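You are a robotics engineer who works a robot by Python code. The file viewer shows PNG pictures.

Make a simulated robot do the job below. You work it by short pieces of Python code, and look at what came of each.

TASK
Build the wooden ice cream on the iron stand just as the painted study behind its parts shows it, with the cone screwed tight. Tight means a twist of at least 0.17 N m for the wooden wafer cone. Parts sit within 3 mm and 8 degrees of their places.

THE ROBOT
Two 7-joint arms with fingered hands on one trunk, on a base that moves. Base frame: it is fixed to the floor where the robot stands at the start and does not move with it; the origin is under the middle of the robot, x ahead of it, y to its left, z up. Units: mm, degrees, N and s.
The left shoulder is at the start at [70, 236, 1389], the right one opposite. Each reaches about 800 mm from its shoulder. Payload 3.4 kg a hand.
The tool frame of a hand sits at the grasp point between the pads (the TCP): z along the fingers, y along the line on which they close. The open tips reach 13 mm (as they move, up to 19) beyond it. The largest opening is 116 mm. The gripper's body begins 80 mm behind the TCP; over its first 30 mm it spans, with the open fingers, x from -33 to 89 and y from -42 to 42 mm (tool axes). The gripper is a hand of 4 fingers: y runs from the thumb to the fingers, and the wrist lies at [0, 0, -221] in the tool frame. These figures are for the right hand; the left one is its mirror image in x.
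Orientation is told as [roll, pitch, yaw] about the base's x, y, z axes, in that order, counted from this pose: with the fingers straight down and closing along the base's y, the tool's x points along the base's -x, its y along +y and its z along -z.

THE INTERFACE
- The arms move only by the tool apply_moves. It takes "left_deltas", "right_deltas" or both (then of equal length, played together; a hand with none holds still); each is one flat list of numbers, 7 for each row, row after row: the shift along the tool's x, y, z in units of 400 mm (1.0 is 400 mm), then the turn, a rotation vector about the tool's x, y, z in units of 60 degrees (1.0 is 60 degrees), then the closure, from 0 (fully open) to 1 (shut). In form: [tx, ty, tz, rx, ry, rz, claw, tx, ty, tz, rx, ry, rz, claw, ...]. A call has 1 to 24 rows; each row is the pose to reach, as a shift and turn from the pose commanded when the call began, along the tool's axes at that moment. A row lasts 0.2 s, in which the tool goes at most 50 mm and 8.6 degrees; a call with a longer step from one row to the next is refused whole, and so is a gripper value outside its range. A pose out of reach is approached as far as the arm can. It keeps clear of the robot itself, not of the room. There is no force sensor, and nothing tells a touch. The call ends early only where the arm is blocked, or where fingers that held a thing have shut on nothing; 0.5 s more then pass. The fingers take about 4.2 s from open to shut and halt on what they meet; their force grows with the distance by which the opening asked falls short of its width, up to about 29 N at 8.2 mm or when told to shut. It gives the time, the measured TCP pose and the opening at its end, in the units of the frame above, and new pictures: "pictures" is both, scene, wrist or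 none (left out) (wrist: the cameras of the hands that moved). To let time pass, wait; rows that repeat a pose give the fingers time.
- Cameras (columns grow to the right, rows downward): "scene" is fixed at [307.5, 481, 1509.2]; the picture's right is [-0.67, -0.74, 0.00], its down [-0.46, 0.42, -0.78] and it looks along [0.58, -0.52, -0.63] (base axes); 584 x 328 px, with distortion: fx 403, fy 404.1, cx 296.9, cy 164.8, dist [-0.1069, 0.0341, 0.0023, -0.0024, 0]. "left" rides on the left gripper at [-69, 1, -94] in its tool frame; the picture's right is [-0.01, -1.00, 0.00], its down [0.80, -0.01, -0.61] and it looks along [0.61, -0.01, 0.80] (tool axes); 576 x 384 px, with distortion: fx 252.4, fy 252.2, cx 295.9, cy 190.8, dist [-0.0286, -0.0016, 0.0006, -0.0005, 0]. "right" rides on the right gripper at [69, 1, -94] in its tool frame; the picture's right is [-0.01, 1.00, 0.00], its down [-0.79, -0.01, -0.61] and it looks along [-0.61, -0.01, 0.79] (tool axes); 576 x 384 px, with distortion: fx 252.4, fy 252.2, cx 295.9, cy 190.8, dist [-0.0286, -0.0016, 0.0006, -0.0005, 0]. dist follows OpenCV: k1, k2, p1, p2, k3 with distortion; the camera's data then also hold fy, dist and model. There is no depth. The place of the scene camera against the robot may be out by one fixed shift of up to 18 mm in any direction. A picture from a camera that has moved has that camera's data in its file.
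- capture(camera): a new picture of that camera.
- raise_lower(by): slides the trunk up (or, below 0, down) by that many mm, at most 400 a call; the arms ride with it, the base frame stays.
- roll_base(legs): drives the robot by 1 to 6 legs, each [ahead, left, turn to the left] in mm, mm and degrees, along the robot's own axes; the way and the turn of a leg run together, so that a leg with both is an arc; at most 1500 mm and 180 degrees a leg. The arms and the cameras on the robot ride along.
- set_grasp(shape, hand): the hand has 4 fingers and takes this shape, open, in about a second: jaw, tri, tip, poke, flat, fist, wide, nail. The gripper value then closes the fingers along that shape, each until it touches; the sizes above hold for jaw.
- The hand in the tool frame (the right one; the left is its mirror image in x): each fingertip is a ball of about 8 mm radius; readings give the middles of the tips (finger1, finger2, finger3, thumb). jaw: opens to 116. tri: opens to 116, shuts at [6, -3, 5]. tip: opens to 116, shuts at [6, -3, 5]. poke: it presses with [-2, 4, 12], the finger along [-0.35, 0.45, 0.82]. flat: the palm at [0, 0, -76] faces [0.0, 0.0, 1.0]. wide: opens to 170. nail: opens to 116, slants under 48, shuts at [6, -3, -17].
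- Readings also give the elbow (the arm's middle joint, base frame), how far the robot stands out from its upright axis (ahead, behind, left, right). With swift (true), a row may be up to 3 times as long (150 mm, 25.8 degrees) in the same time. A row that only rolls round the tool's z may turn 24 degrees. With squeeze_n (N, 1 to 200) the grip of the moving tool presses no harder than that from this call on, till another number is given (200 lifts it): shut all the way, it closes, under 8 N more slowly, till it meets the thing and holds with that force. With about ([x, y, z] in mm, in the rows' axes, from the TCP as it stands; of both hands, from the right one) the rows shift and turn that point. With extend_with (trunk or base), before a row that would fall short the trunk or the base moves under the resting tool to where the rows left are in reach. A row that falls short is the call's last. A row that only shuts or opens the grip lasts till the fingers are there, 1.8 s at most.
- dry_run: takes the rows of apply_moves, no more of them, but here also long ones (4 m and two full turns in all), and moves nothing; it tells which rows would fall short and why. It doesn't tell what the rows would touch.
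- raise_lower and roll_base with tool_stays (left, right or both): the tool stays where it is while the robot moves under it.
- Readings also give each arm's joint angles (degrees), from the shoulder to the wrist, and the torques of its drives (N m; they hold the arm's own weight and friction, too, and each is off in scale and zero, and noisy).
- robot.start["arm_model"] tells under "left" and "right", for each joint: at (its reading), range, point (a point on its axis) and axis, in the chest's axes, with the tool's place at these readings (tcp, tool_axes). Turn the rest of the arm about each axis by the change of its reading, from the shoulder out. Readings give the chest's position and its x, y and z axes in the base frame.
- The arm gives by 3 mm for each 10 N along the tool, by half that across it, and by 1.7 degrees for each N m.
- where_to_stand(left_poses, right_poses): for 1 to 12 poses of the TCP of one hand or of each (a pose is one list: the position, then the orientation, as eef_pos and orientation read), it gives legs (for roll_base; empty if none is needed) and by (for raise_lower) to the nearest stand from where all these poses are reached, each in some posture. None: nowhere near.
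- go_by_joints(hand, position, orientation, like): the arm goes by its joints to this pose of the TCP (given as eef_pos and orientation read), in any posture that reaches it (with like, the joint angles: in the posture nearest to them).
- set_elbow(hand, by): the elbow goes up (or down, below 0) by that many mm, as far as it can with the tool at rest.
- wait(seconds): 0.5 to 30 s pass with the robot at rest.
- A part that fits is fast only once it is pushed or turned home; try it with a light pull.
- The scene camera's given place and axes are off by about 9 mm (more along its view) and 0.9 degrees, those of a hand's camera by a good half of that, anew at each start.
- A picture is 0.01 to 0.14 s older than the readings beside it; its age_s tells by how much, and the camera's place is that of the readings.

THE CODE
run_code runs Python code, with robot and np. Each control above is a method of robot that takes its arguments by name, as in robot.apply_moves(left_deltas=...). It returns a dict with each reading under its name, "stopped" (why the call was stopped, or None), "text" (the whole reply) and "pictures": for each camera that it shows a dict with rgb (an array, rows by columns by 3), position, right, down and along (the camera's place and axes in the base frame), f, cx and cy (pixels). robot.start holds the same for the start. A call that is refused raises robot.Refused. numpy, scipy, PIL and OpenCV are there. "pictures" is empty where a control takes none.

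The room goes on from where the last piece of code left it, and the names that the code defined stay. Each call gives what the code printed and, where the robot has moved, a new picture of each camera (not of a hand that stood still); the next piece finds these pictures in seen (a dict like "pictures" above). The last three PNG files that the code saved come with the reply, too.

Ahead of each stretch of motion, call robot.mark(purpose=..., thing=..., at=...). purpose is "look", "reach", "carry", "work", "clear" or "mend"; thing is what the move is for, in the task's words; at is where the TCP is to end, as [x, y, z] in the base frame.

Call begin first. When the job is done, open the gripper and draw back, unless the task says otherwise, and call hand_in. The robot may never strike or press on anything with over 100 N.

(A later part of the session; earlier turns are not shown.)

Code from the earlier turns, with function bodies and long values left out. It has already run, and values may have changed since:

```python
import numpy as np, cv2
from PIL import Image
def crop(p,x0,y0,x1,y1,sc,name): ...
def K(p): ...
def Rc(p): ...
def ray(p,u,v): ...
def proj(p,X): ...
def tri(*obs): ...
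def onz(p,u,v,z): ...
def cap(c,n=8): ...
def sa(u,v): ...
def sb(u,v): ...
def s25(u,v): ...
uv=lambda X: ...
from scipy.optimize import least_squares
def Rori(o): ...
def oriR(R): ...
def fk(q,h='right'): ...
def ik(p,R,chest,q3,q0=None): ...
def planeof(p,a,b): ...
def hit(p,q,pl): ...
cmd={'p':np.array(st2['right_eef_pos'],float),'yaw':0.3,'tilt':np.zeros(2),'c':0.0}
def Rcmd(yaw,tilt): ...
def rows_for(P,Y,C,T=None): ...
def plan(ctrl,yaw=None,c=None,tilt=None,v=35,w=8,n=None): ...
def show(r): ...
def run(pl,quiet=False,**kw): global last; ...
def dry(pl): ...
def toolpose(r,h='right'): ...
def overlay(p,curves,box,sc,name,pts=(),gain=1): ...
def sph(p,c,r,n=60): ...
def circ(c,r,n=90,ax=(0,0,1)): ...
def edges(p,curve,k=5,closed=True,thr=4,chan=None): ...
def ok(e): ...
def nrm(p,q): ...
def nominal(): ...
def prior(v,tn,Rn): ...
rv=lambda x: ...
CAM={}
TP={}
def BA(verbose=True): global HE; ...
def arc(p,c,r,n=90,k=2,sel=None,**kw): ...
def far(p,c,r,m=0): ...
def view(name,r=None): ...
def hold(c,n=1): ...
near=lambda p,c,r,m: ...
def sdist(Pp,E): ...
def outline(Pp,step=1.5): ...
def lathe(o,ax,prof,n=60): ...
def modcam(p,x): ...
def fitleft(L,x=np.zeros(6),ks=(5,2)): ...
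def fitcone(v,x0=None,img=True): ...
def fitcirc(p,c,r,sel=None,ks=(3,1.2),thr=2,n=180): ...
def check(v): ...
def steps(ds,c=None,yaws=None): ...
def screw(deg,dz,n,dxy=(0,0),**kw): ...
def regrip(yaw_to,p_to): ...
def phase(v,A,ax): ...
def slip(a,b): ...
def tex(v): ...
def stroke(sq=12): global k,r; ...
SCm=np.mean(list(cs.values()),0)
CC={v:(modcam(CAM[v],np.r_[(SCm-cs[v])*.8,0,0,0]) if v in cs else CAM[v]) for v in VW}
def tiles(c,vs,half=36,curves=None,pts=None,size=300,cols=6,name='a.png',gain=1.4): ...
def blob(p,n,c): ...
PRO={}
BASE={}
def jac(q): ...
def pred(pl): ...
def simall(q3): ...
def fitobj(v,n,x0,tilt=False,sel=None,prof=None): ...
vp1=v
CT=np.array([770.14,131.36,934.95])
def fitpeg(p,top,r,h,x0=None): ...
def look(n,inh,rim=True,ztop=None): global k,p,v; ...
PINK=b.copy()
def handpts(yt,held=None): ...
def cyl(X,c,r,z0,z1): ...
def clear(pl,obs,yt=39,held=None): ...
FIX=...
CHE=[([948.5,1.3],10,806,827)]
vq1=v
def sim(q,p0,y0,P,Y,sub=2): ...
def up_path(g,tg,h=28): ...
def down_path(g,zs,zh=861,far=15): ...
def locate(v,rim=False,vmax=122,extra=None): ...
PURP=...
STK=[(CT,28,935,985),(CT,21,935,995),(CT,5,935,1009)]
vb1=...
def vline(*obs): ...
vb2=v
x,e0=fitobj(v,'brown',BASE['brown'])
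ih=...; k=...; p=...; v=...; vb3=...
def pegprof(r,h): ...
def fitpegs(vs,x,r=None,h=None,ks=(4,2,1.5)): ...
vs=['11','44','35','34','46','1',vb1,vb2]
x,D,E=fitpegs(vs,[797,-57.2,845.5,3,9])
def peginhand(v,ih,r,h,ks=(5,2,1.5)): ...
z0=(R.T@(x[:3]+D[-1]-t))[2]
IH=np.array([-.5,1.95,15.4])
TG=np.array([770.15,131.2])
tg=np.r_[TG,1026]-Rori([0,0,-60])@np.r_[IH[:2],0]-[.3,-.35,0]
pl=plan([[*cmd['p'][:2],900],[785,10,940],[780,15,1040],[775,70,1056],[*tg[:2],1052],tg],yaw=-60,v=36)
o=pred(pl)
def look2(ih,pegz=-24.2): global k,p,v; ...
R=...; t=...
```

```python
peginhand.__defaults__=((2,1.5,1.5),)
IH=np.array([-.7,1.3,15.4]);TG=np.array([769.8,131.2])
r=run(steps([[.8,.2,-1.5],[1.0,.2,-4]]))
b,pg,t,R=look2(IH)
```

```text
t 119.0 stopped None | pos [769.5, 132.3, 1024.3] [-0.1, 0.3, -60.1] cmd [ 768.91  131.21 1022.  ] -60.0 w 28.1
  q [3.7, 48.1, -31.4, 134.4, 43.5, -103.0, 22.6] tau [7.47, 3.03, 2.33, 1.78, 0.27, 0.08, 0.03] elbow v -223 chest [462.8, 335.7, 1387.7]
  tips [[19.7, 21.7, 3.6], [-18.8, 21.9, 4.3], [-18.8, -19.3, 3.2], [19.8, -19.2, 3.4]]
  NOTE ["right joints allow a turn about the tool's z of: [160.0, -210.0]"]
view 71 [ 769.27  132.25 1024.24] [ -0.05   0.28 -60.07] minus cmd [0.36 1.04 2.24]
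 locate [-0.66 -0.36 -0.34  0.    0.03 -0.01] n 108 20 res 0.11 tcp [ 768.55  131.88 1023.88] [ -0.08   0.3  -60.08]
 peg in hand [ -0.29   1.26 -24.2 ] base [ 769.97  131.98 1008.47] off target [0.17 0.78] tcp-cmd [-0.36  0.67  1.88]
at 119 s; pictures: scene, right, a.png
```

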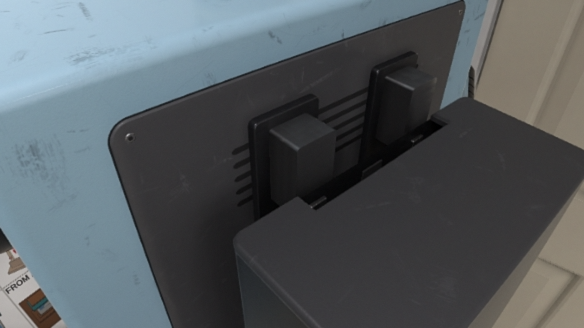

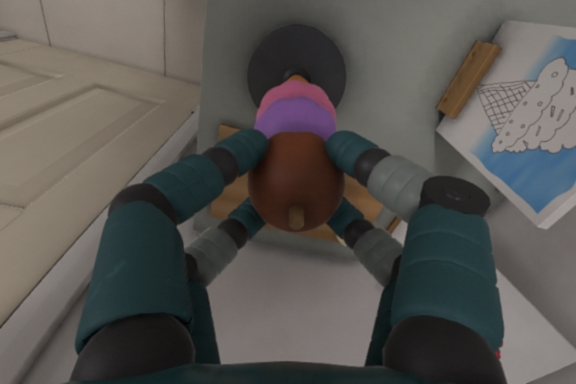

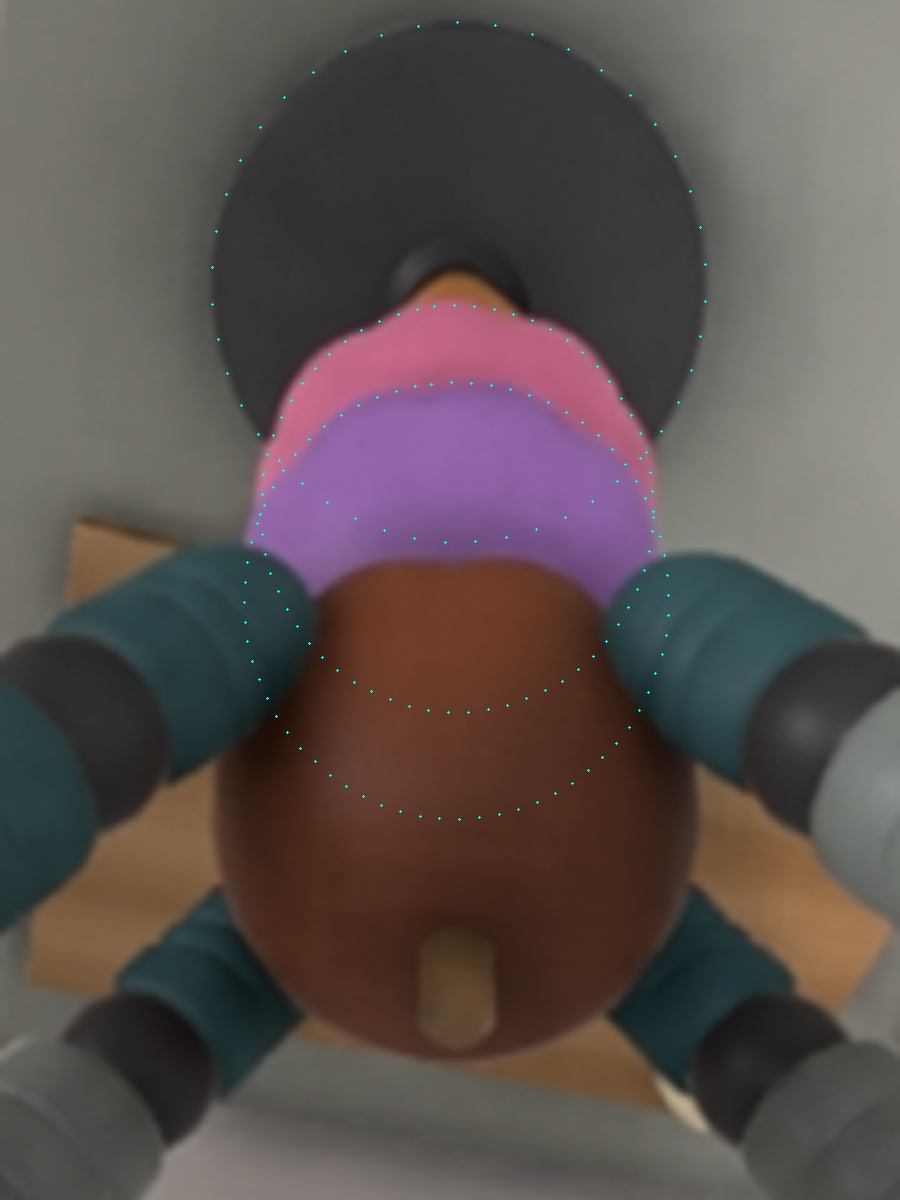

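```python
r=run(steps([[-.1,-.8,-1.2],[-.1,-.9,-4],[-.1,-.9,-7.5]]))
b,pg,t,R=look2(IH)
if b[2]<1002.3 and abs(pg[0]+.3)<1:
    robot.mark(purpose="work",thing="brown scoop",at=[768.4,131.2,1008])
    r=run(steps([[0,0,-4],[0,0,-8],[0,0,-10.5],[0,0,-12]]))
    b,pg,t,R=look2(IH)
```

```text
t 120.2 stopped None | pos [769.1, 132.2, 1016.8] [-0.1, 0.3, -60.1] cmd [ 768.81  130.31 1014.5 ] -60.0 w 28.1
  q [3.1, 48.3, -31.8, 133.3, 42.7, -101.5, 22.0] tau [6.78, 3.76, 2.79, 1.79, 0.21, 0.09, -0.01] elbow v -224 chest [462.8, 335.7, 1387.7]
  tips [[19.7, 21.7, 3.6], [-18.8, 21.9, 4.3], [-18.8, -19.3, 3.2], [19.8, -19.2, 3.4]]
  NOTE ["right joints allow a turn about the tool's z of: [170.0, -210.0]"]
view 72 [ 768.77  131.95 1016.21] [ -0.01   0.34 -60.09] minus cmd [-0.04  1.65  1.71]
 locate [-0.02 -0.97 -0.5  -0.02  0.01 -0.  ] n 111 23 res 0.1 tcp [ 768.73  130.95 1015.72] [ -0.03   0.33 -60.09]
 peg in hand [ -0.29   1.24 -24.2 ] base [ 770.15  131.07 1000.32] off target [ 0.35 -0.13] tcp-cmd [-0.08  0.64  1.22]
t 121.7 stopped None | pos [770.2, 132.0, 1008.0] [0.3, 0.1, -60.1] cmd [ 768.81  130.31 1002.5 ] -60.0 w 28.7
  q [2.8, 48.1, -32.6, 132.1, 41.6, -100.1, 21.4] tau [2.46, 2.59, 0.34, -1.23, 0.33, 0.2, 0.06] elbow v -225 chest [460.4, 336.2, 1388.8]
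  tips [[19.7, 21.7, 3.6], [-18.8, 21.9, 4.3], [-18.8, -19.3, 3.2], [20.1, -19.7, 2.6]]
  NOTE ["right joints allow a turn about the tool's z of: [180.0, -210.0]"]
view 73 [ 770.06  131.45 1008.5 ] [  0.26   0.1  -60.1 ] minus cmd [1.25 1.14 6.  ]
 locate [-0.41 -0.32 -0.05  0.01  0.03 -0.  ] n 110 28 res 0.1 tcp [ 769.6   131.15 1008.42] [  0.24   0.13 -60.1 ]
 peg in hand [ -1.15   1.26 -24.2 ] base [771.11 131.25 993.02] off target [1.31 0.05] tcp-cmd [0.79 0.84 5.92]
at 122 s; pictures: scene, right, a.png
```

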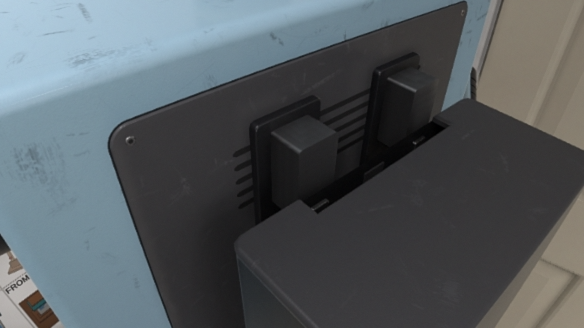

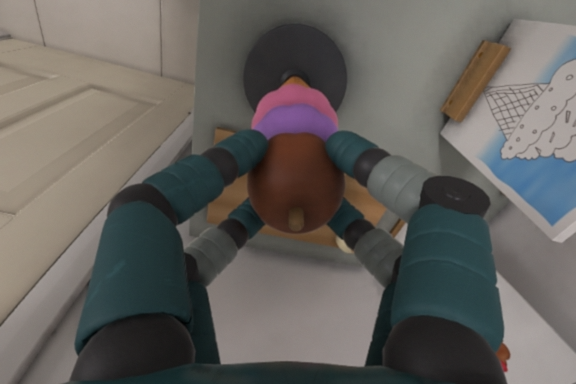

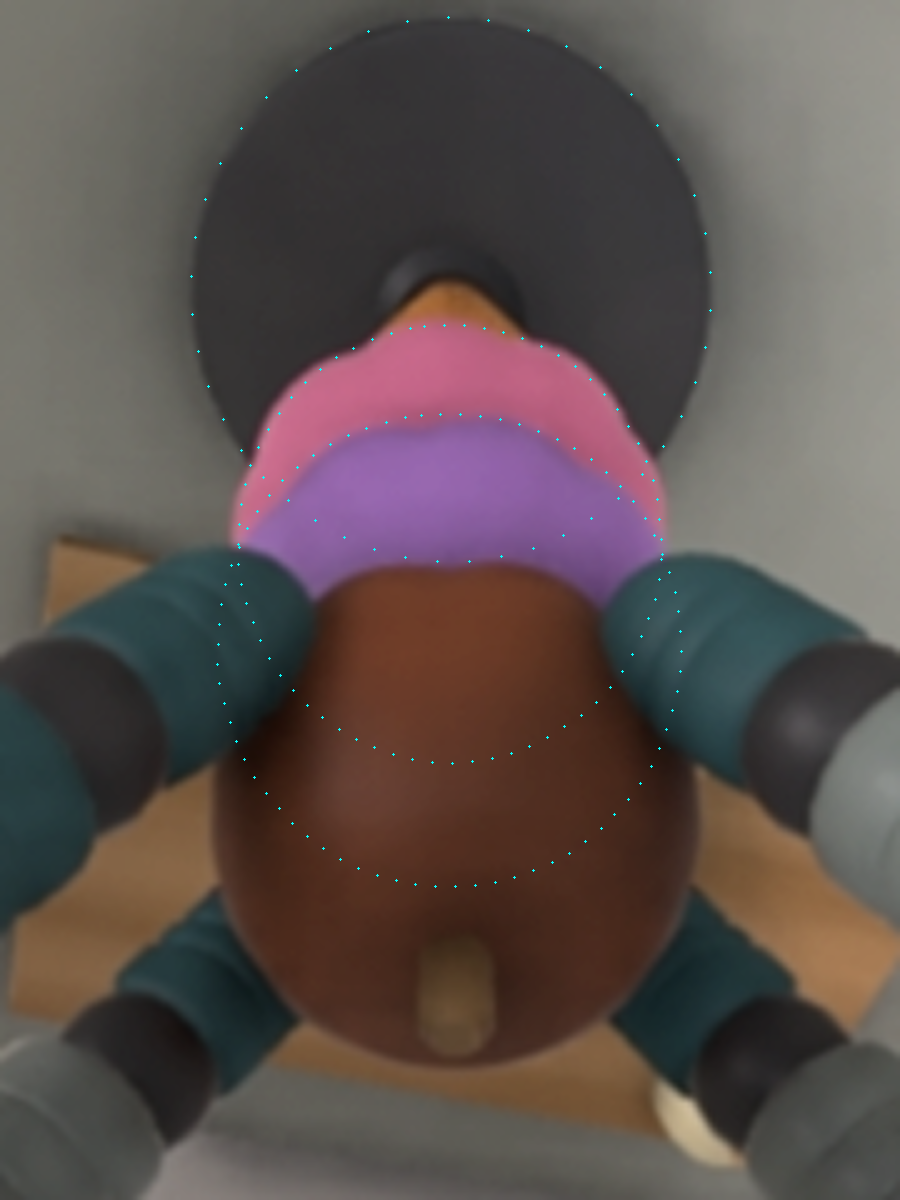

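```python
robot.mark(purpose="clear",thing="brown scoop",at=[770,131,1062])
P=cmd['p']+[0,0,4.2]
r=run(([P,P],[cmd['yaw']]*2,[1.0,0.47],None))
v=str(k);k+=1;p=view(v);t,R,_=locate(v);vbr=v
for zt_ in(1032,1033,1034):
    pg=peginhand(v,[-1.5+(zt_-1033),1.3,t[2]-zt_],3.02,8.5,ks=(2.5,1.5,1.5));print(pg,t+R@pg)
overlay(CC[v],[outline(proj(CC[v],lathe(t+R@pg,(0,0,1),pegprof(3.02,8.5))))],(205,20,385,260),5,'a.png',gain=1.5)
x,D,E=fitpegs(['11','14','44','22','1',vq1],[777.7,18,850.5,5,13.5]);print('purple peg',x,'height',x[2]-x[4]-806.8)
x,D,E=fitpegs(['11','13','2','34','1',vp1],[895,-38.5,851,5,13.5]);print('pink peg',x,'height',x[2]-x[4]-806.8)
# cherry: barrel fit on true edges
vs=['1','3','4','13','37','49','52','55',vb2]
def barrel(R_,H,rt):
    z=np.linspace(-1,1,9);return list(zip(z*H/2,np.sqrt(R_**2-(R_**2-rt**2)*z**2)))
x=np.array([949,1.2,817,10,17,6.8]);D=np.zeros((len(vs),3))
for kk in(2.5,1.5,1.2):
    E=[ok(edges(CC[v_],outline(proj(CC[v_],lathe(x[:3]+D[i],(0,0,1),barrel(*x[3:]))),1),kk)) for i,v_ in enumerate(vs)]
    def f(y):
        d=y[6:].reshape(-1,3)
        return np.concatenate([sdist(proj(CC[v_],lathe(y[:3]+d[i],(0,0,1),barrel(*y[3:6]),24)),E[i]) for i,v_ in enumerate(vs)]+[np.tile(d.ravel()*.3,10),[(y[5]-6.8)*3]])
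    so=least_squares(f,np.r_[x,D.ravel()],loss='soft_l1',f_scale=.4);x=so.x[:6];D=so.x[6:].reshape(-1,3)
print('cherry',x,D);CHX=x.copy()
tiles(x[:3],vs,half=14,curves=lambda v:[outline(proj(CC[v],lathe(x[:3]+D[vs.index(v)],(0,0,1),barrel(*x[3:])))),proj(CC[v],circ(x[:3]+D[vs.index(v)]+[0,0,x[4]/2],x[5],24))],cols=5,name='b.png')
```

```text
t 123.0 stopped None | pos [770.7, 131.2, 1007.3] [0.1, 0.2, -60.1] cmd [ 768.81  130.31 1006.7 ] -60.0 w 61.8
  q [2.7, 48.2, -32.6, 132.3, 41.7, -100.2, 21.6] tau [6.87, 3.81, 2.4, 2.21, 0.2, 0.08, 0.07] elbow v -225 chest [462.7, 334.7, 1388.8]
  tips [[19.2, 39.8, 3.1], [-18.5, 39.0, 3.8], [-18.9, -39.3, 4.5], [19.2, -39.7, 3.5]]
  NOTE ["right joints allow a turn about the tool's z of: [180.0, -210.0]"]
view 74 [ 770.06  131.08 1006.6 ] [  0.04   0.2  -60.12] minus cmd [ 1.25  0.77 -0.1 ]
 locate [-0.72 -0.04  0.72  0.01  0.04 -0.01] n 110 28 res 0.1 tcp [ 769.28  131.04 1007.29] [  0.01   0.23 -60.12]
[ -1.61   1.34 -24.71] [ 771.29  130.23 1031.99]
[ -0.63   1.34 -25.71] [ 770.8   131.08 1033.  ]
[  0.34   1.35 -26.71] [ 770.33  131.92 1034.  ]
purple peg [777.77  17.82 851.49   4.96  13.36] height 31.335595651829976
pink peg [896.23 -39.71 850.92   5.05  13.99] height 30.128867184086857
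cherry [947.92   1.28 818.67   9.75  15.82   6.83] [[-0.01  0.32 -0.11]
 [ 1.13  0.24  0.29]
 [ 1.01  0.15  1.58]
 [-0.56 -0.26 -0.11]
 [-0.82 -0.63 -0.55]
 [ 0.09  0.18 -0.15]
 [-0.11 -0.04 -0.23]
 [-0.19 -0.71 -0.01]
 [-0.24  0.69 -0.21]]
at 123 s; pictures: scene, right, a.png, b.png
```

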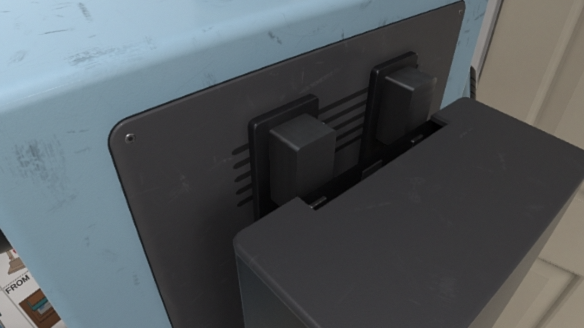

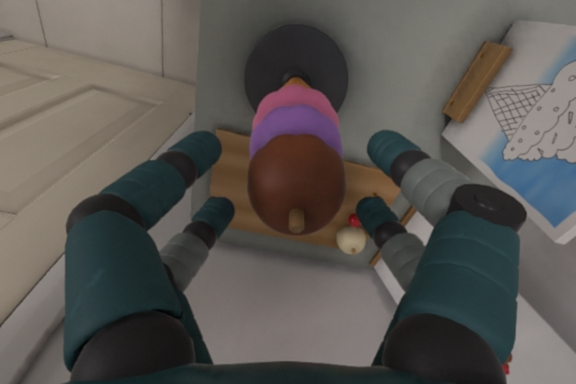

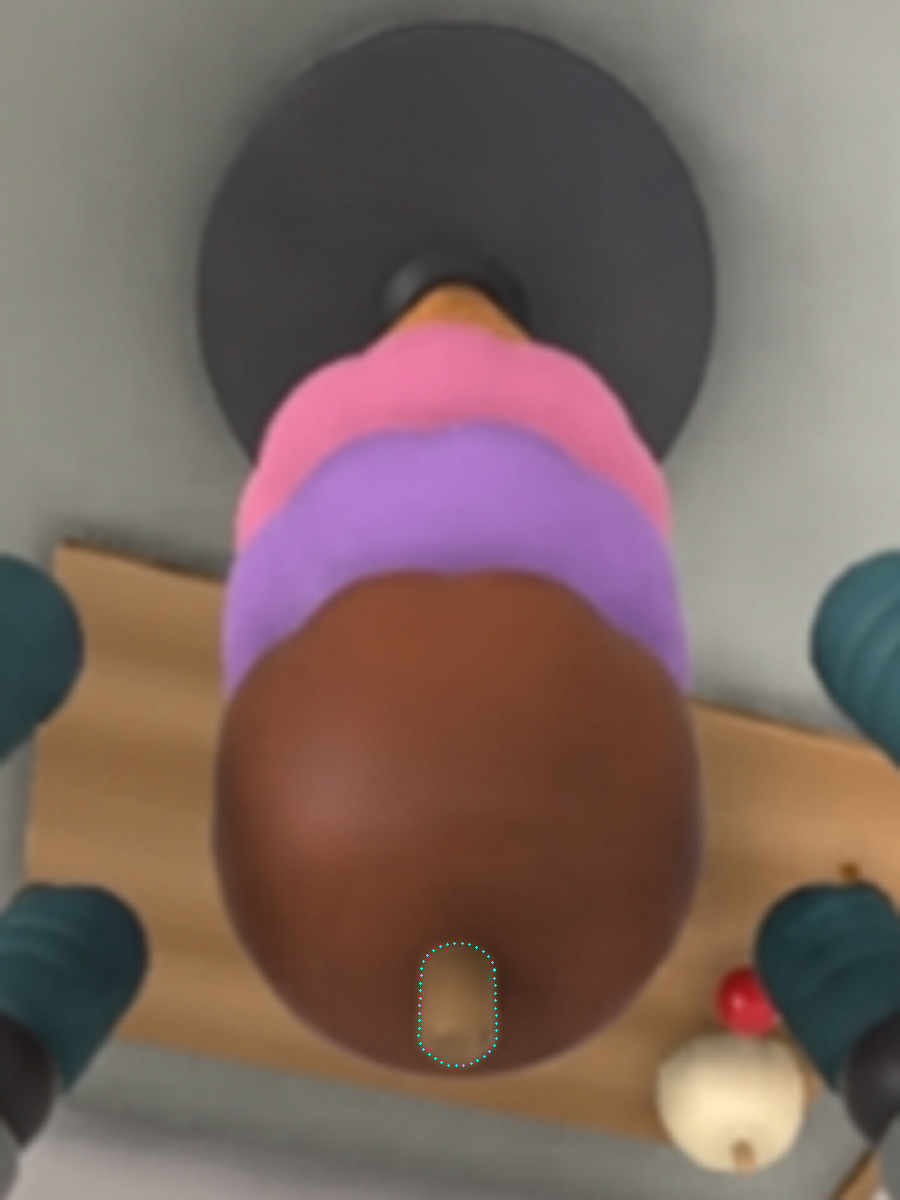

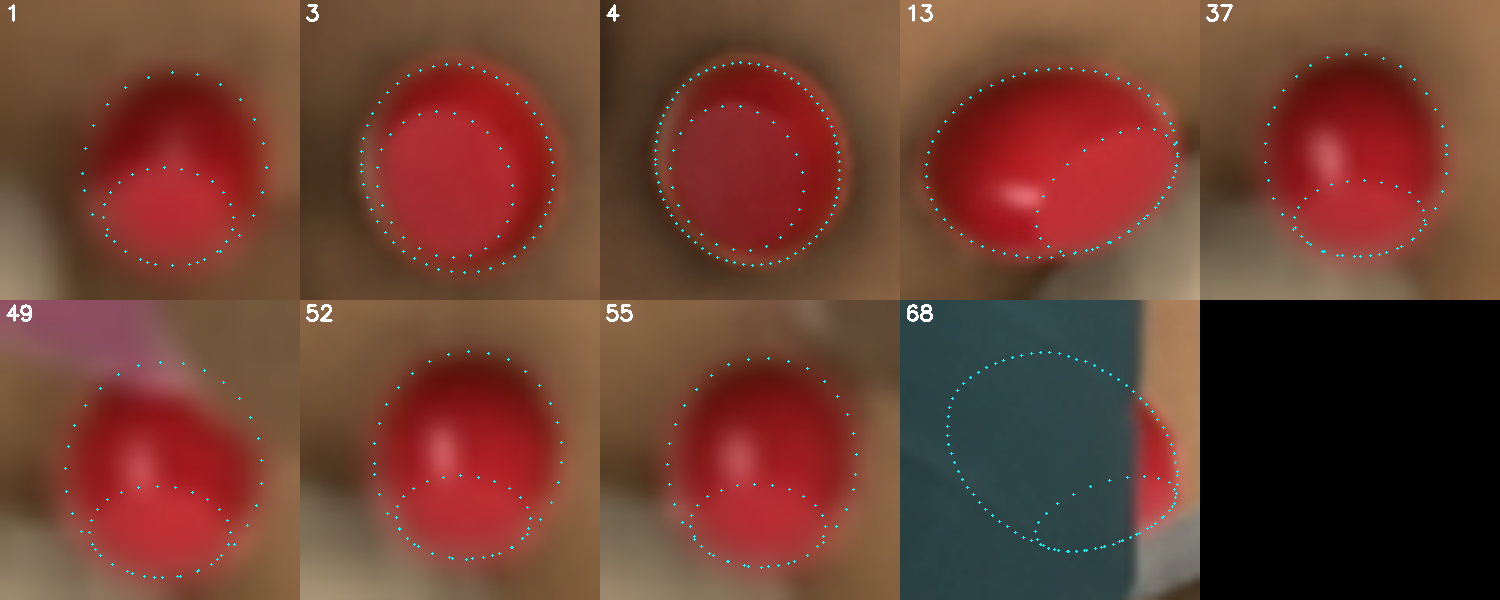

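```python
robot.mark(purpose="reach",thing="cherry",at=[948.5,1.3,823.5])
r=robot.set_grasp(shape='tri',hand='right');last=r;cmd['c']=0.;show(r)
v=str(k);k+=1;p=view(v);crop(p,0,0,576,384,2,'a.png')
```

```text
t 123.9 stopped None | pos [770.8, 131.1, 1007.2] [0.0, 0.2, -60.1] cmd [ 768.81  130.31 1006.7 ] -60.0 w 112.9
  q [2.7, 48.2, -32.6, 132.2, 41.7, -100.2, 21.6] tau [7.15, 3.25, 2.24, 2.33, 0.2, -0.01, 0.0] elbow v -225 chest [462.8, 334.6, 1388.8]
  tips [[19.0, 64.9, 5.0], [-19.1, 65.0, 5.6], [-18.8, -65.4, 4.4], [19.4, -65.3, 3.9]]
view 75 [ 770.13  130.96 1006.51] [ -0.02   0.21 -60.12] minus cmd [ 1.32  0.65 -0.19]
at 124 s; pictures: scene, right, a.png
```

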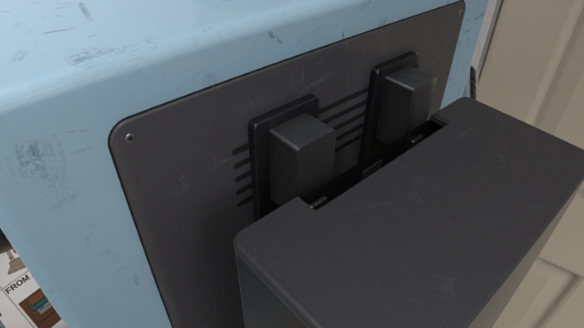

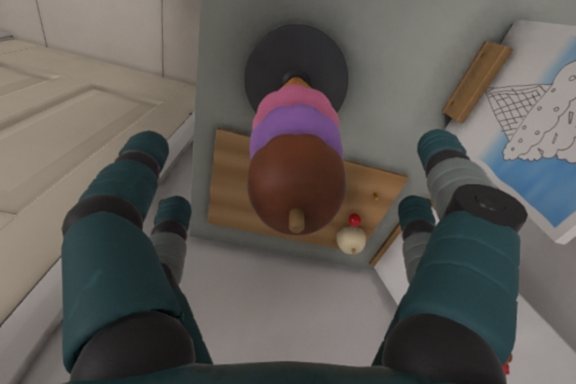

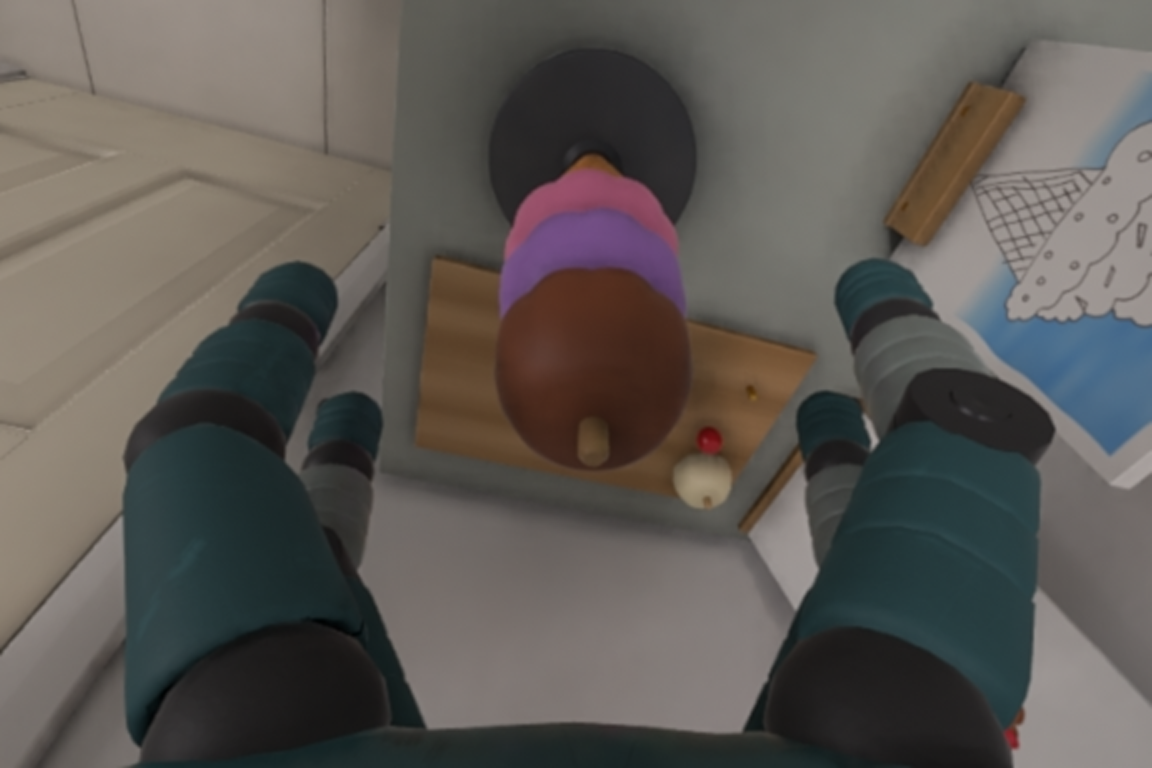

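```python
STK=[(CT,28,935,985),(CT,24.5,935,1012),(CT,19,935,1025),(CT,3.5,935,1034)]
CHc=np.array([948.6,1.4]);g=CHc-(Rori([0,0,-60])@[6,-3,0])[:2]
s0=cmd['p'][:2]+[1,.5]
pl=plan([[*s0,1062],[*s0,1080],[*(s0+.25*(g-s0)),1078],[*g,1050],[*g,960],[*g,862]],v=38);o=pred(pl)
n=len(pl[0]);pl=(pl[0],pl[1],np.linspace(0,.66,n+1)[1:],pl[3]);print(pl[0],pl[2])
clear(pl,FIX+CHE+STK,66);clear(pl,FIX+CHE+STK,50)
if min(a[1][1] for a in o)>-259:
    r=run(pl)
    v=str(k);k+=1;p=view(v);CC[v]=p;vc1=v
    overlay(p,[outline(proj(p,lathe([*CHc,CHX[2]],(0,0,1),barrel(*CHX[3:]))),3)],(0,0,576,384),2.5,'a.png',gain=1.3)
```

```text
elbow v [-223, -226, -242, -246, -246, -244, -240, -233, -224, -213, -201, -192, -188] q end [ 30.  33. -39.  59.  45. -73. -20.]
[[ 769.05  130.38 1017.94]
 [ 771.2   129.26 1040.4 ]
 [ 790.49  115.74 1062.19]
 [ 820.38   94.25 1062.48]
 [ 849.58   73.2  1054.08]
 [ 877.36   53.16 1040.16]
 [ 902.92   34.72 1020.86]
 [ 924.83   18.9   995.68]
 [ 941.09    7.17  964.7 ]
 [ 950.41    0.44  929.61]
 [ 953.7    -1.94  895.87]
 [ 954.18   -2.28  873.25]
 [ 954.2    -2.3   862.  ]] [0.05 0.1  0.15 0.2  0.25 0.3  0.36 0.41 0.46 0.51 0.56 0.61 0.66]
clearance [34, 35, 39, 39, 43, 58, 79, 88, 90, 77, 54, 37, 31]
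clearance [19, 20, 26, 30, 36, 56, 79, 88, 90, 76, 53, 37, 30]
t 127.2 stopped None | pos [954.6, -1.7, 862.1] [0.0, 0.2, -60.1] cmd [954.2  -2.3 862. ] -60.0 w 34.9
  q [30.8, 34.4, -41.9, 59.6, 48.0, -71.9, -18.4] tau [14.41, 4.26, 2.58, 1.73, 0.12, 0.06, 0.01] elbow v -192 chest [462.9, 335.4, 1389.3]
  tips [[19.3, 21.9, 4.2], [-19.7, 22.8, 3.3], [-19.2, -20.8, 2.9], [18.9, -23.2, 4.1]]
  NOTE ["right joints allow a turn about the tool's z of: [230.0, -160.0]"]
view 76 [954.37  -2.04 861.98] [ -0.     0.26 -60.11] minus cmd [ 0.18  0.25 -0.02]
at 127 s; pictures: scene, right, a.png
```

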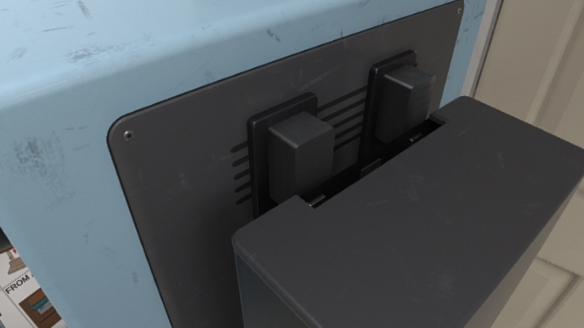

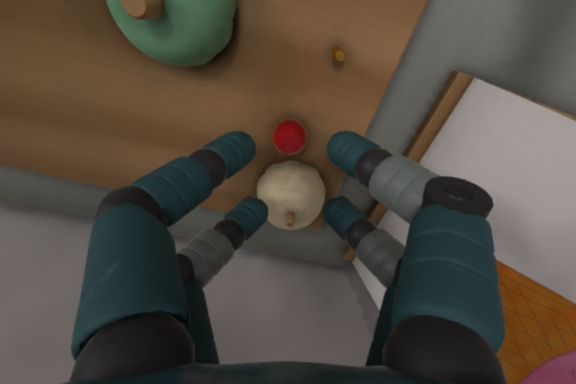

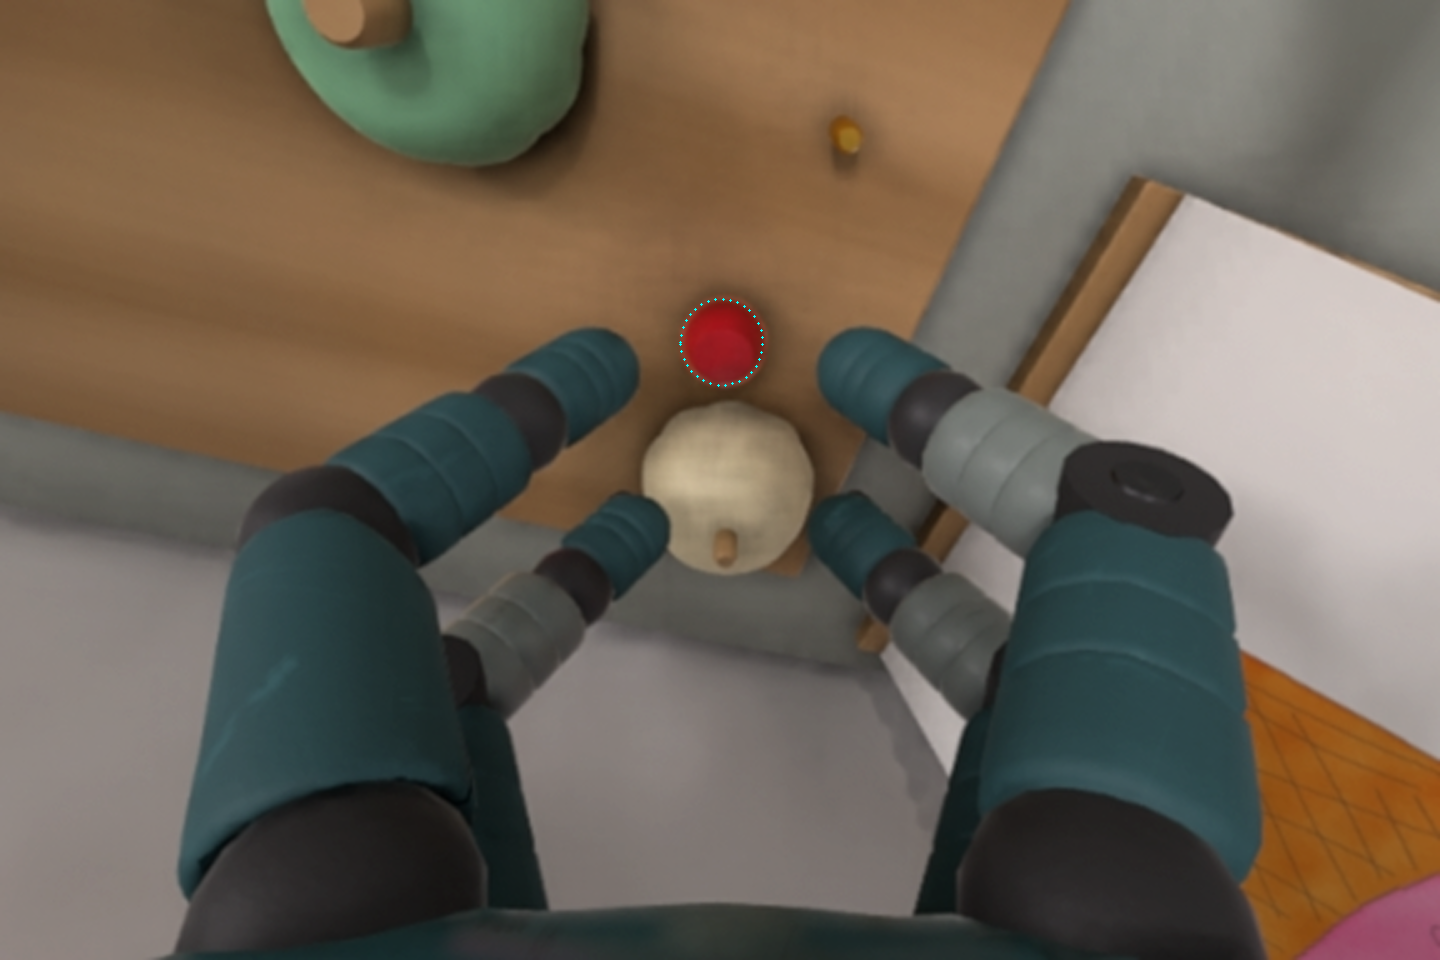

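```python
BAR=barrel(*CHX[3:])
def fitcherry(p,x0,zw=1.0,ks=(3,1.5,1.2),sel=None):
    x=np.array(x0,float)
    for kk in ks:
        e=ok(edges(p,outline(proj(p,lathe(x,(0,0,1),BAR)),1),kk))
        if sel:e=e[sel(e)]
        x=least_squares(lambda y:np.r_[sdist(proj(p,lathe(y,(0,0,1),BAR)),e),np.ones(30)*(y[2]-x0[2])*zw],x,loss='soft_l1',f_scale=.4).x
    return x,e
x,e=fitcherry(p,[*CHc,818.7]);t,R=TP[v];print(x,R.T@(x-t))
van=onz(p,*s25(725,555),846.3);pin=onz(p,*s25(849,140),819.5);print(van,pin)
OB=FIX[:6]+[(van,24,806,826),(van,17,806,837),(van,3,806,846),(pin,3,806,820.5)]
for yw in(-55,-50,-45,-40,-35,-30):
    g=x[:2]-(Rori([0,0,yw])@[-19.2,.3,0])[:2]
    pl=plan([[*g,858],[*g,850],[*g,822.3]],yaw=yw,n=6);print(yw,g,end=' ');clear(pl,OB,22)
```

```text
[949.17   1.08 818.72] [ 5.1  -2.95 43.28]
[970.51 -35.68 846.3 ] [949.62  51.92 819.5 ]
-55 [937.92  16.63] clearance [14, 16, 14, 6, -2, -4]
-50 [936.6   15.59] clearance [14, 16, 14, 7, 0, -3]
-45 [935.39  14.44] clearance [14, 16, 14, 7, 3, -2]
-40 [934.27  13.19] clearance [14, 16, 15, 8, 5, 2]
-35 [933.27  11.84] clearance [14, 16, 15, 9, 7, 6]
-30 [932.4   10.42] clearance [14, 15, 16, 10, 6, 5]
at 127 s; pictures: none, as the robot has not moved
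```

```python
CH0=x.copy();g=x[:2]-(Rori([0,0,-33])@[-19.2,.6,0])[:2]-[.1,.2]
robot.mark(purpose="reach",thing="cherry",at=[float(g[0]),float(g[1]),822.5])
pl=plan([[*g,858],[*g,850],[*g,822.3]],yaw=-33,tilt=(.25,-.15),n=7);pred(pl)
r=run(pl)
v=str(k);k+=1;p=view(v);CC[v]=p;vc2=v;t,R=TP[v]
x,e=fitcherry(p,CH0,ks=(5,2,1.2));print(x,R.T@(x-t))
def fittips(v,guess):
    t,R=TP[v];p=CAM[v];out=[];E=[]
    for c in guess:
        c=np.array(c,float);c0=c.copy()
        for kk in(4,2):
            q=sph(p,t+R@c,8);m=q.mean(0);dd=(q-m)/np.linalg.norm(q-m,axis=1)[:,None]
            e=ok(edges(p,q,kk)[dd@np.array([-np.sign(c0[1])*.8,-.6])>.45]);d=nrm(p,e)@HE[1].T;d/=np.linalg.norm(d,axis=1)[:,None]
            c[1:]=least_squares(lambda y:np.linalg.norm(np.cross(d,np.r_[c0[0],y]-HE[0]),axis=1)-8,c[1:],loss='soft_l1',f_scale=.3).x
        out.append(c);E.append(e)
    return np.array(out)
tp=fittips(v,[[19,22.3,4],[-19,22.3,4],[-19,-22,4],[19,-22.3,4]]);print(tp)
overlay(p,[outline(proj(p,lathe(x,(0,0,1),BAR)),2)]+[sph(p,t+R@c,8,40) for c in tp],(195,100,395,280),6,'a.png',gain=1.5)
```

```text
elbow v [-195, -197, -198, -196, -192, -188, -186] q end [ 29.  33. -48.  57.  49. -65. -43.]
t 129.1 stopped None | pos [933.9, 11.3, 823.3] [0.5, 0.4, -33.1] cmd [932.65  10.83 822.3 ] -33.0 w 39.3
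  q [29.2, 33.3, -46.9, 57.0, 49.2, -65.5, -43.5] tau [14.34, 3.39, 2.57, 1.0, 0.14, 0.05, -0.01] elbow v -186 chest [462.8, 335.5, 1389.3]
  tips [[18.1, 27.9, 3.4], [-19.0, 25.7, 6.0], [-19.2, -27.0, 5.1], [19.4, -28.0, 5.0]]
  NOTE ["right joints allow a turn about the tool's z of: [260.0, -130.0]"]
view 77 [933.54  11.58 823.56] [  0.42   0.36 -33.14] minus cmd [0.9  0.74 1.26]
[947.92   2.01 818.7 ] [-17.3   -0.18   4.76]
[[ 19.    23.81   1.05]
 [-19.    25.74   7.61]
 [-19.   -26.36   3.74]
 [ 19.   -27.59   4.  ]]
at 129 s; pictures: scene, right, a.png
```

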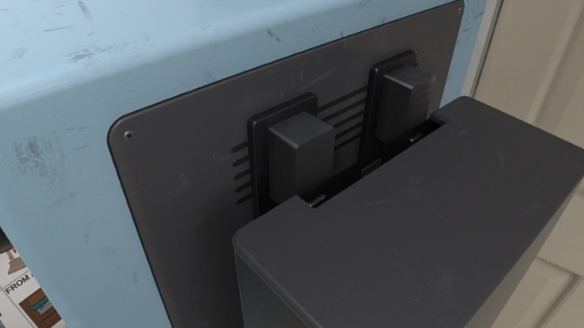

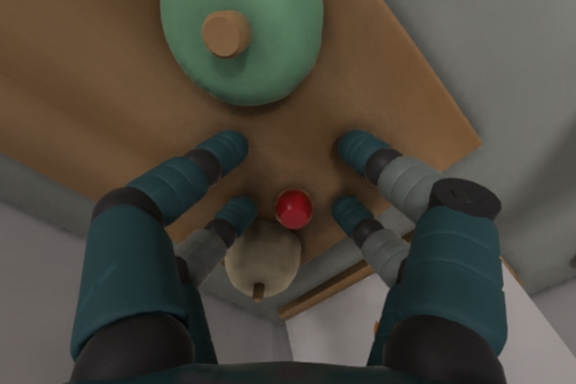

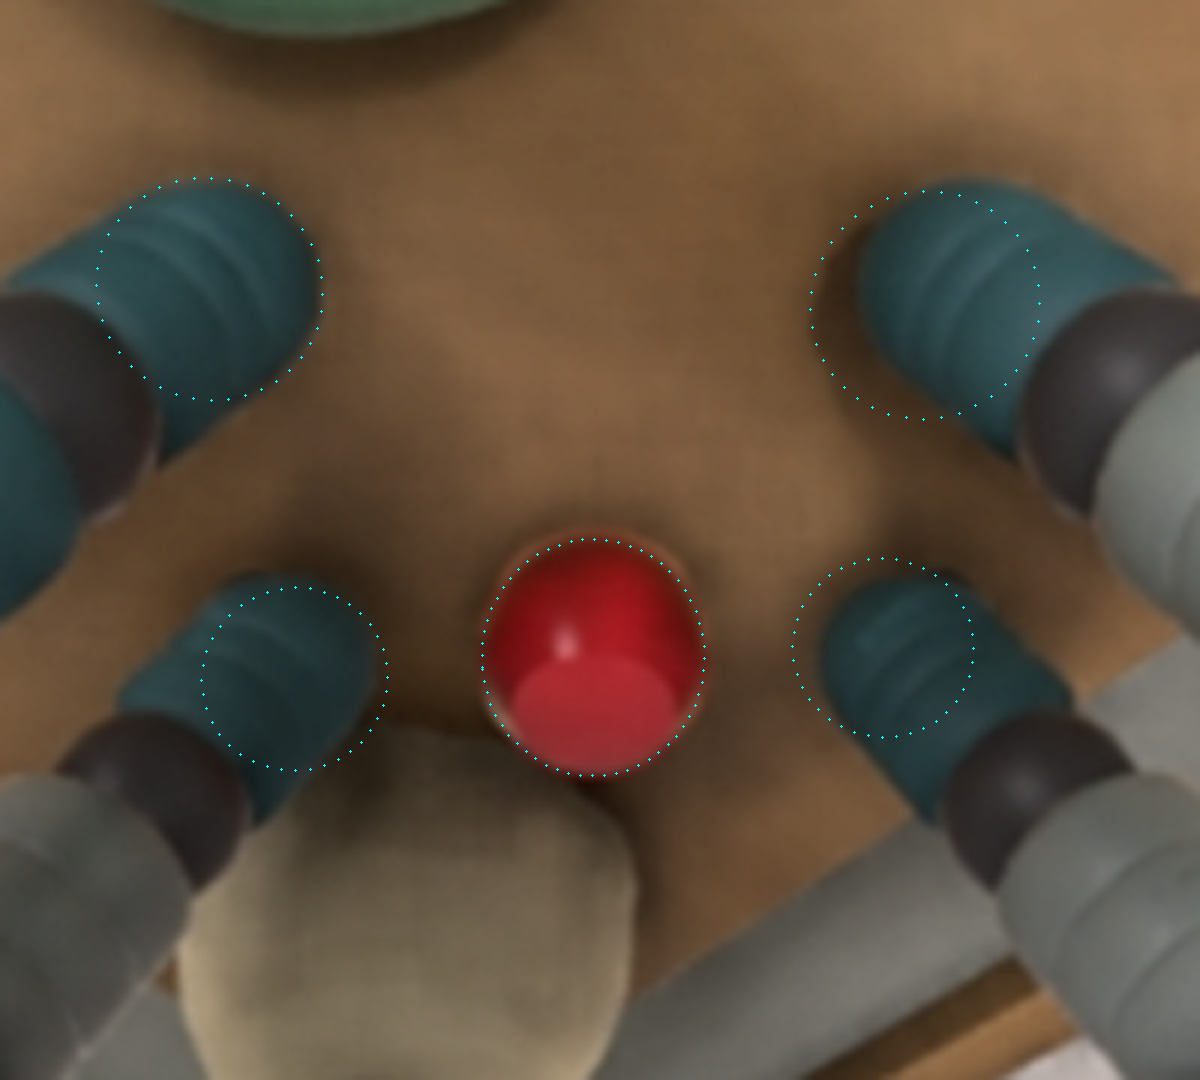

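```python
P=cmd['p']+[-.6,.3,-1.1]
r=run(([P,P,P],[cmd['yaw']]*3,[cmd['c'],cmd['c'],1.0],None),squeeze_n=7)
v=str(k);k+=1;p=view(v);CC[v]=p;vc3=v;t,R=TP[v]
x,e=fitcherry(p,[949,1.4,817.6],ks=(4,2,1.2));print(x,R.T@(x-t))
overlay(p,[outline(proj(p,lathe(x,(0,0,1),BAR)),2)],(195,100,395,280),6,'a.png',gain=1.5)
```

```text
t 131.9 stopped None | pos [932.8, 11.3, 822.6] [0.4, 0.3, -33.1] cmd [932.05  11.13 821.2 ] -33.0 w 1.4
  q [29.0, 33.2, -47.0, 56.8, 49.0, -65.3, -43.4] tau [13.92, 2.91, 2.85, 0.61, 0.27, 0.08, -0.02] elbow v -185 chest [462.8, 335.4, 1389.3]
  tips [[19.5, 8.6, 4.1], [-19.1, 15.4, 3.9], [-18.6, -16.3, 4.1], [18.7, -3.5, 4.3]]
  NOTE ["right joints allow a turn about the tool's z of: [260.0, -130.0]"]
view 78 [932.4   11.85 822.18] [  0.34   0.33 -33.05] minus cmd [0.36 0.71 0.98]
[950.08  -0.47 817.67] [-21.55  -0.71   4.38]
at 132 s; pictures: scene, right, a.png
```

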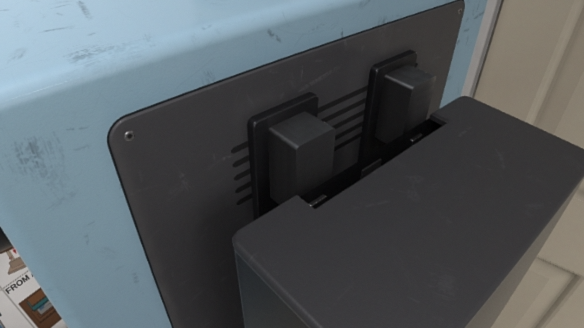

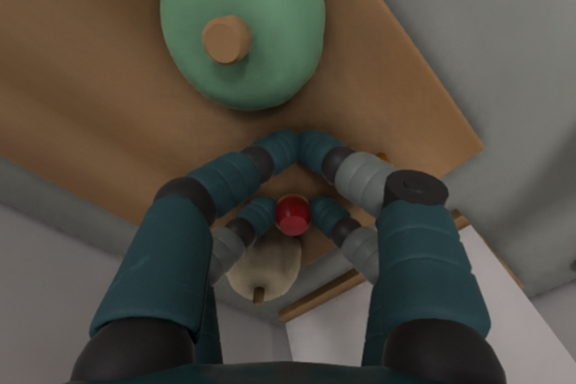

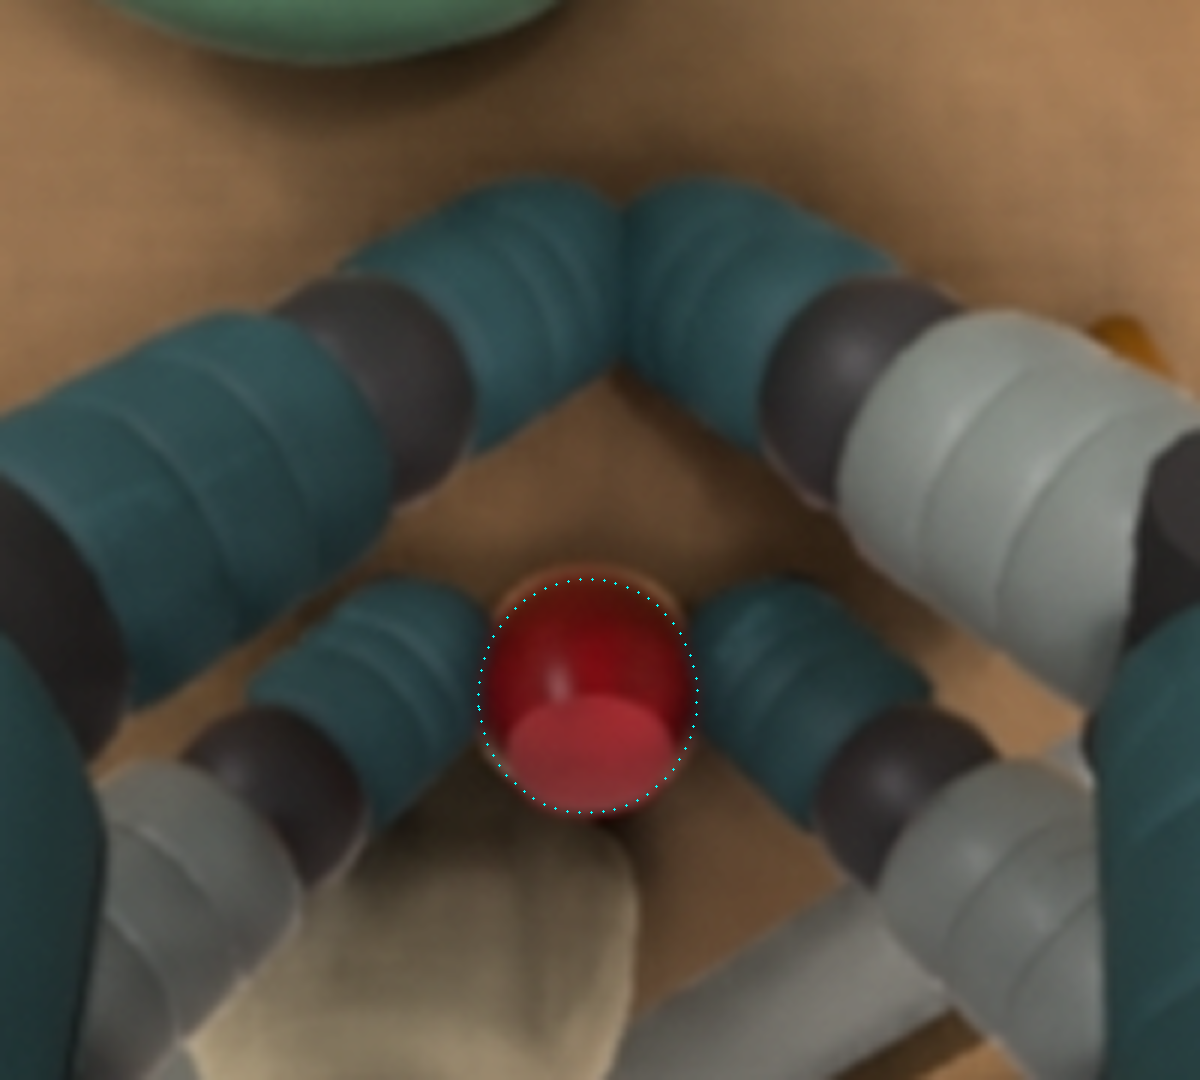

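```python
def topedges(p,c,r,ks=(2.5,1.2,1.0)):
    c=np.array(c,float)
    for kk in ks:
        q=proj(p,circ(c,r,72));m=q.mean(0)
        X=circ(c,r,72);nr=np.einsum('ij,j->i',(X-c)[:,:2]/r,(p['position']-c)[:2]/np.linalg.norm((p['position']-c)[:2]))
        e1=edges(p,q,kk,thr=2,chan=lambda a:(a[...,1]+a[...,2])/2);e2=edges(p,q,kk,thr=2,chan=lambda a:a[...,0])
        e=ok(np.vstack([e1[nr>-.25],e2[nr<-.75]]))
        d=nrm(p,e)@Rc(p).T;o=p['position'];Q=o+d*((c[2]-o[2])/d[:,2])[:,None]
        so=least_squares(lambda y:np.linalg.norm(Q[:,:2]-y[:2],axis=1)-y[2],[*c[:2],r],loss='soft_l1',f_scale=.1);c[:2]=so.x[:2];r=so.x[2]
    return c,r,e,np.median(abs(so.fun))
ims=[]
for vv,c in(('3',[949,1.5]),('4',[949,1.4]),(vc1,[949.2,1]),(vc2,[948,2]),(vc3,[949.3,0])):
    c,r_,e,res=topedges(CAM[vv],[*c,826.6],6.85);t,R=TP[vv];print(vv,c,round(r_,3),round(res,3),R.T@(c-t))
    q=proj(CAM[vv],c)[0].astype(int);ims.append(overlay(CAM[vv],[proj(CAM[vv],circ(c,r_,36))],(q[0]-20,q[1]-25,q[0]+20,q[1]+15),9,None,pts=[e[::2]],gain=1.4))
Image.fromarray(np.hstack(ims)).save('a.png')
for vv in('4','47','46',vc1,vc2,vc3):
    c,e,res=fitcirc(CAM[vv],[870.8,33.4,851.5],4.2,ks=(5,2,1.2),n=60);print('green peg',vv,onz(CAM[vv],*proj(CAM[vv],c)[0],851.5),round(res,2))
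```

```text
3 [949.5    1.47 826.6 ] 7.691 0.176 [ 24.13 -45.24 149.64]
4 [949.55   1.83 826.6 ] 7.761 0.126 [ 40.93 -30.21  79.14]
76 [949.03   1.13 826.6 ] 7.318 0.064 [ 5.26 -3.05 35.4 ]
77 [947.78   2.19 826.6 ] 6.923 0.072 [-17.03  -0.05  -3.14]
78 [949.28   0.32 826.6 ] 7.069 0.067 [-20.41  -0.43  -4.54]
green peg 4 [871.18  33.89 851.5 ] 0.15
green peg 47 [870.68  33.89 851.5 ] 0.19
green peg 46 [871.23  33.8  851.5 ] 0.12
green peg 76 [871.63  33.22 851.5 ] 0.09
green peg 77 [870.83  33.41 851.5 ] 0.26
green peg 78 [870.79  33.45 851.5 ] 0.22
at 132 s; pictures: a.png
```

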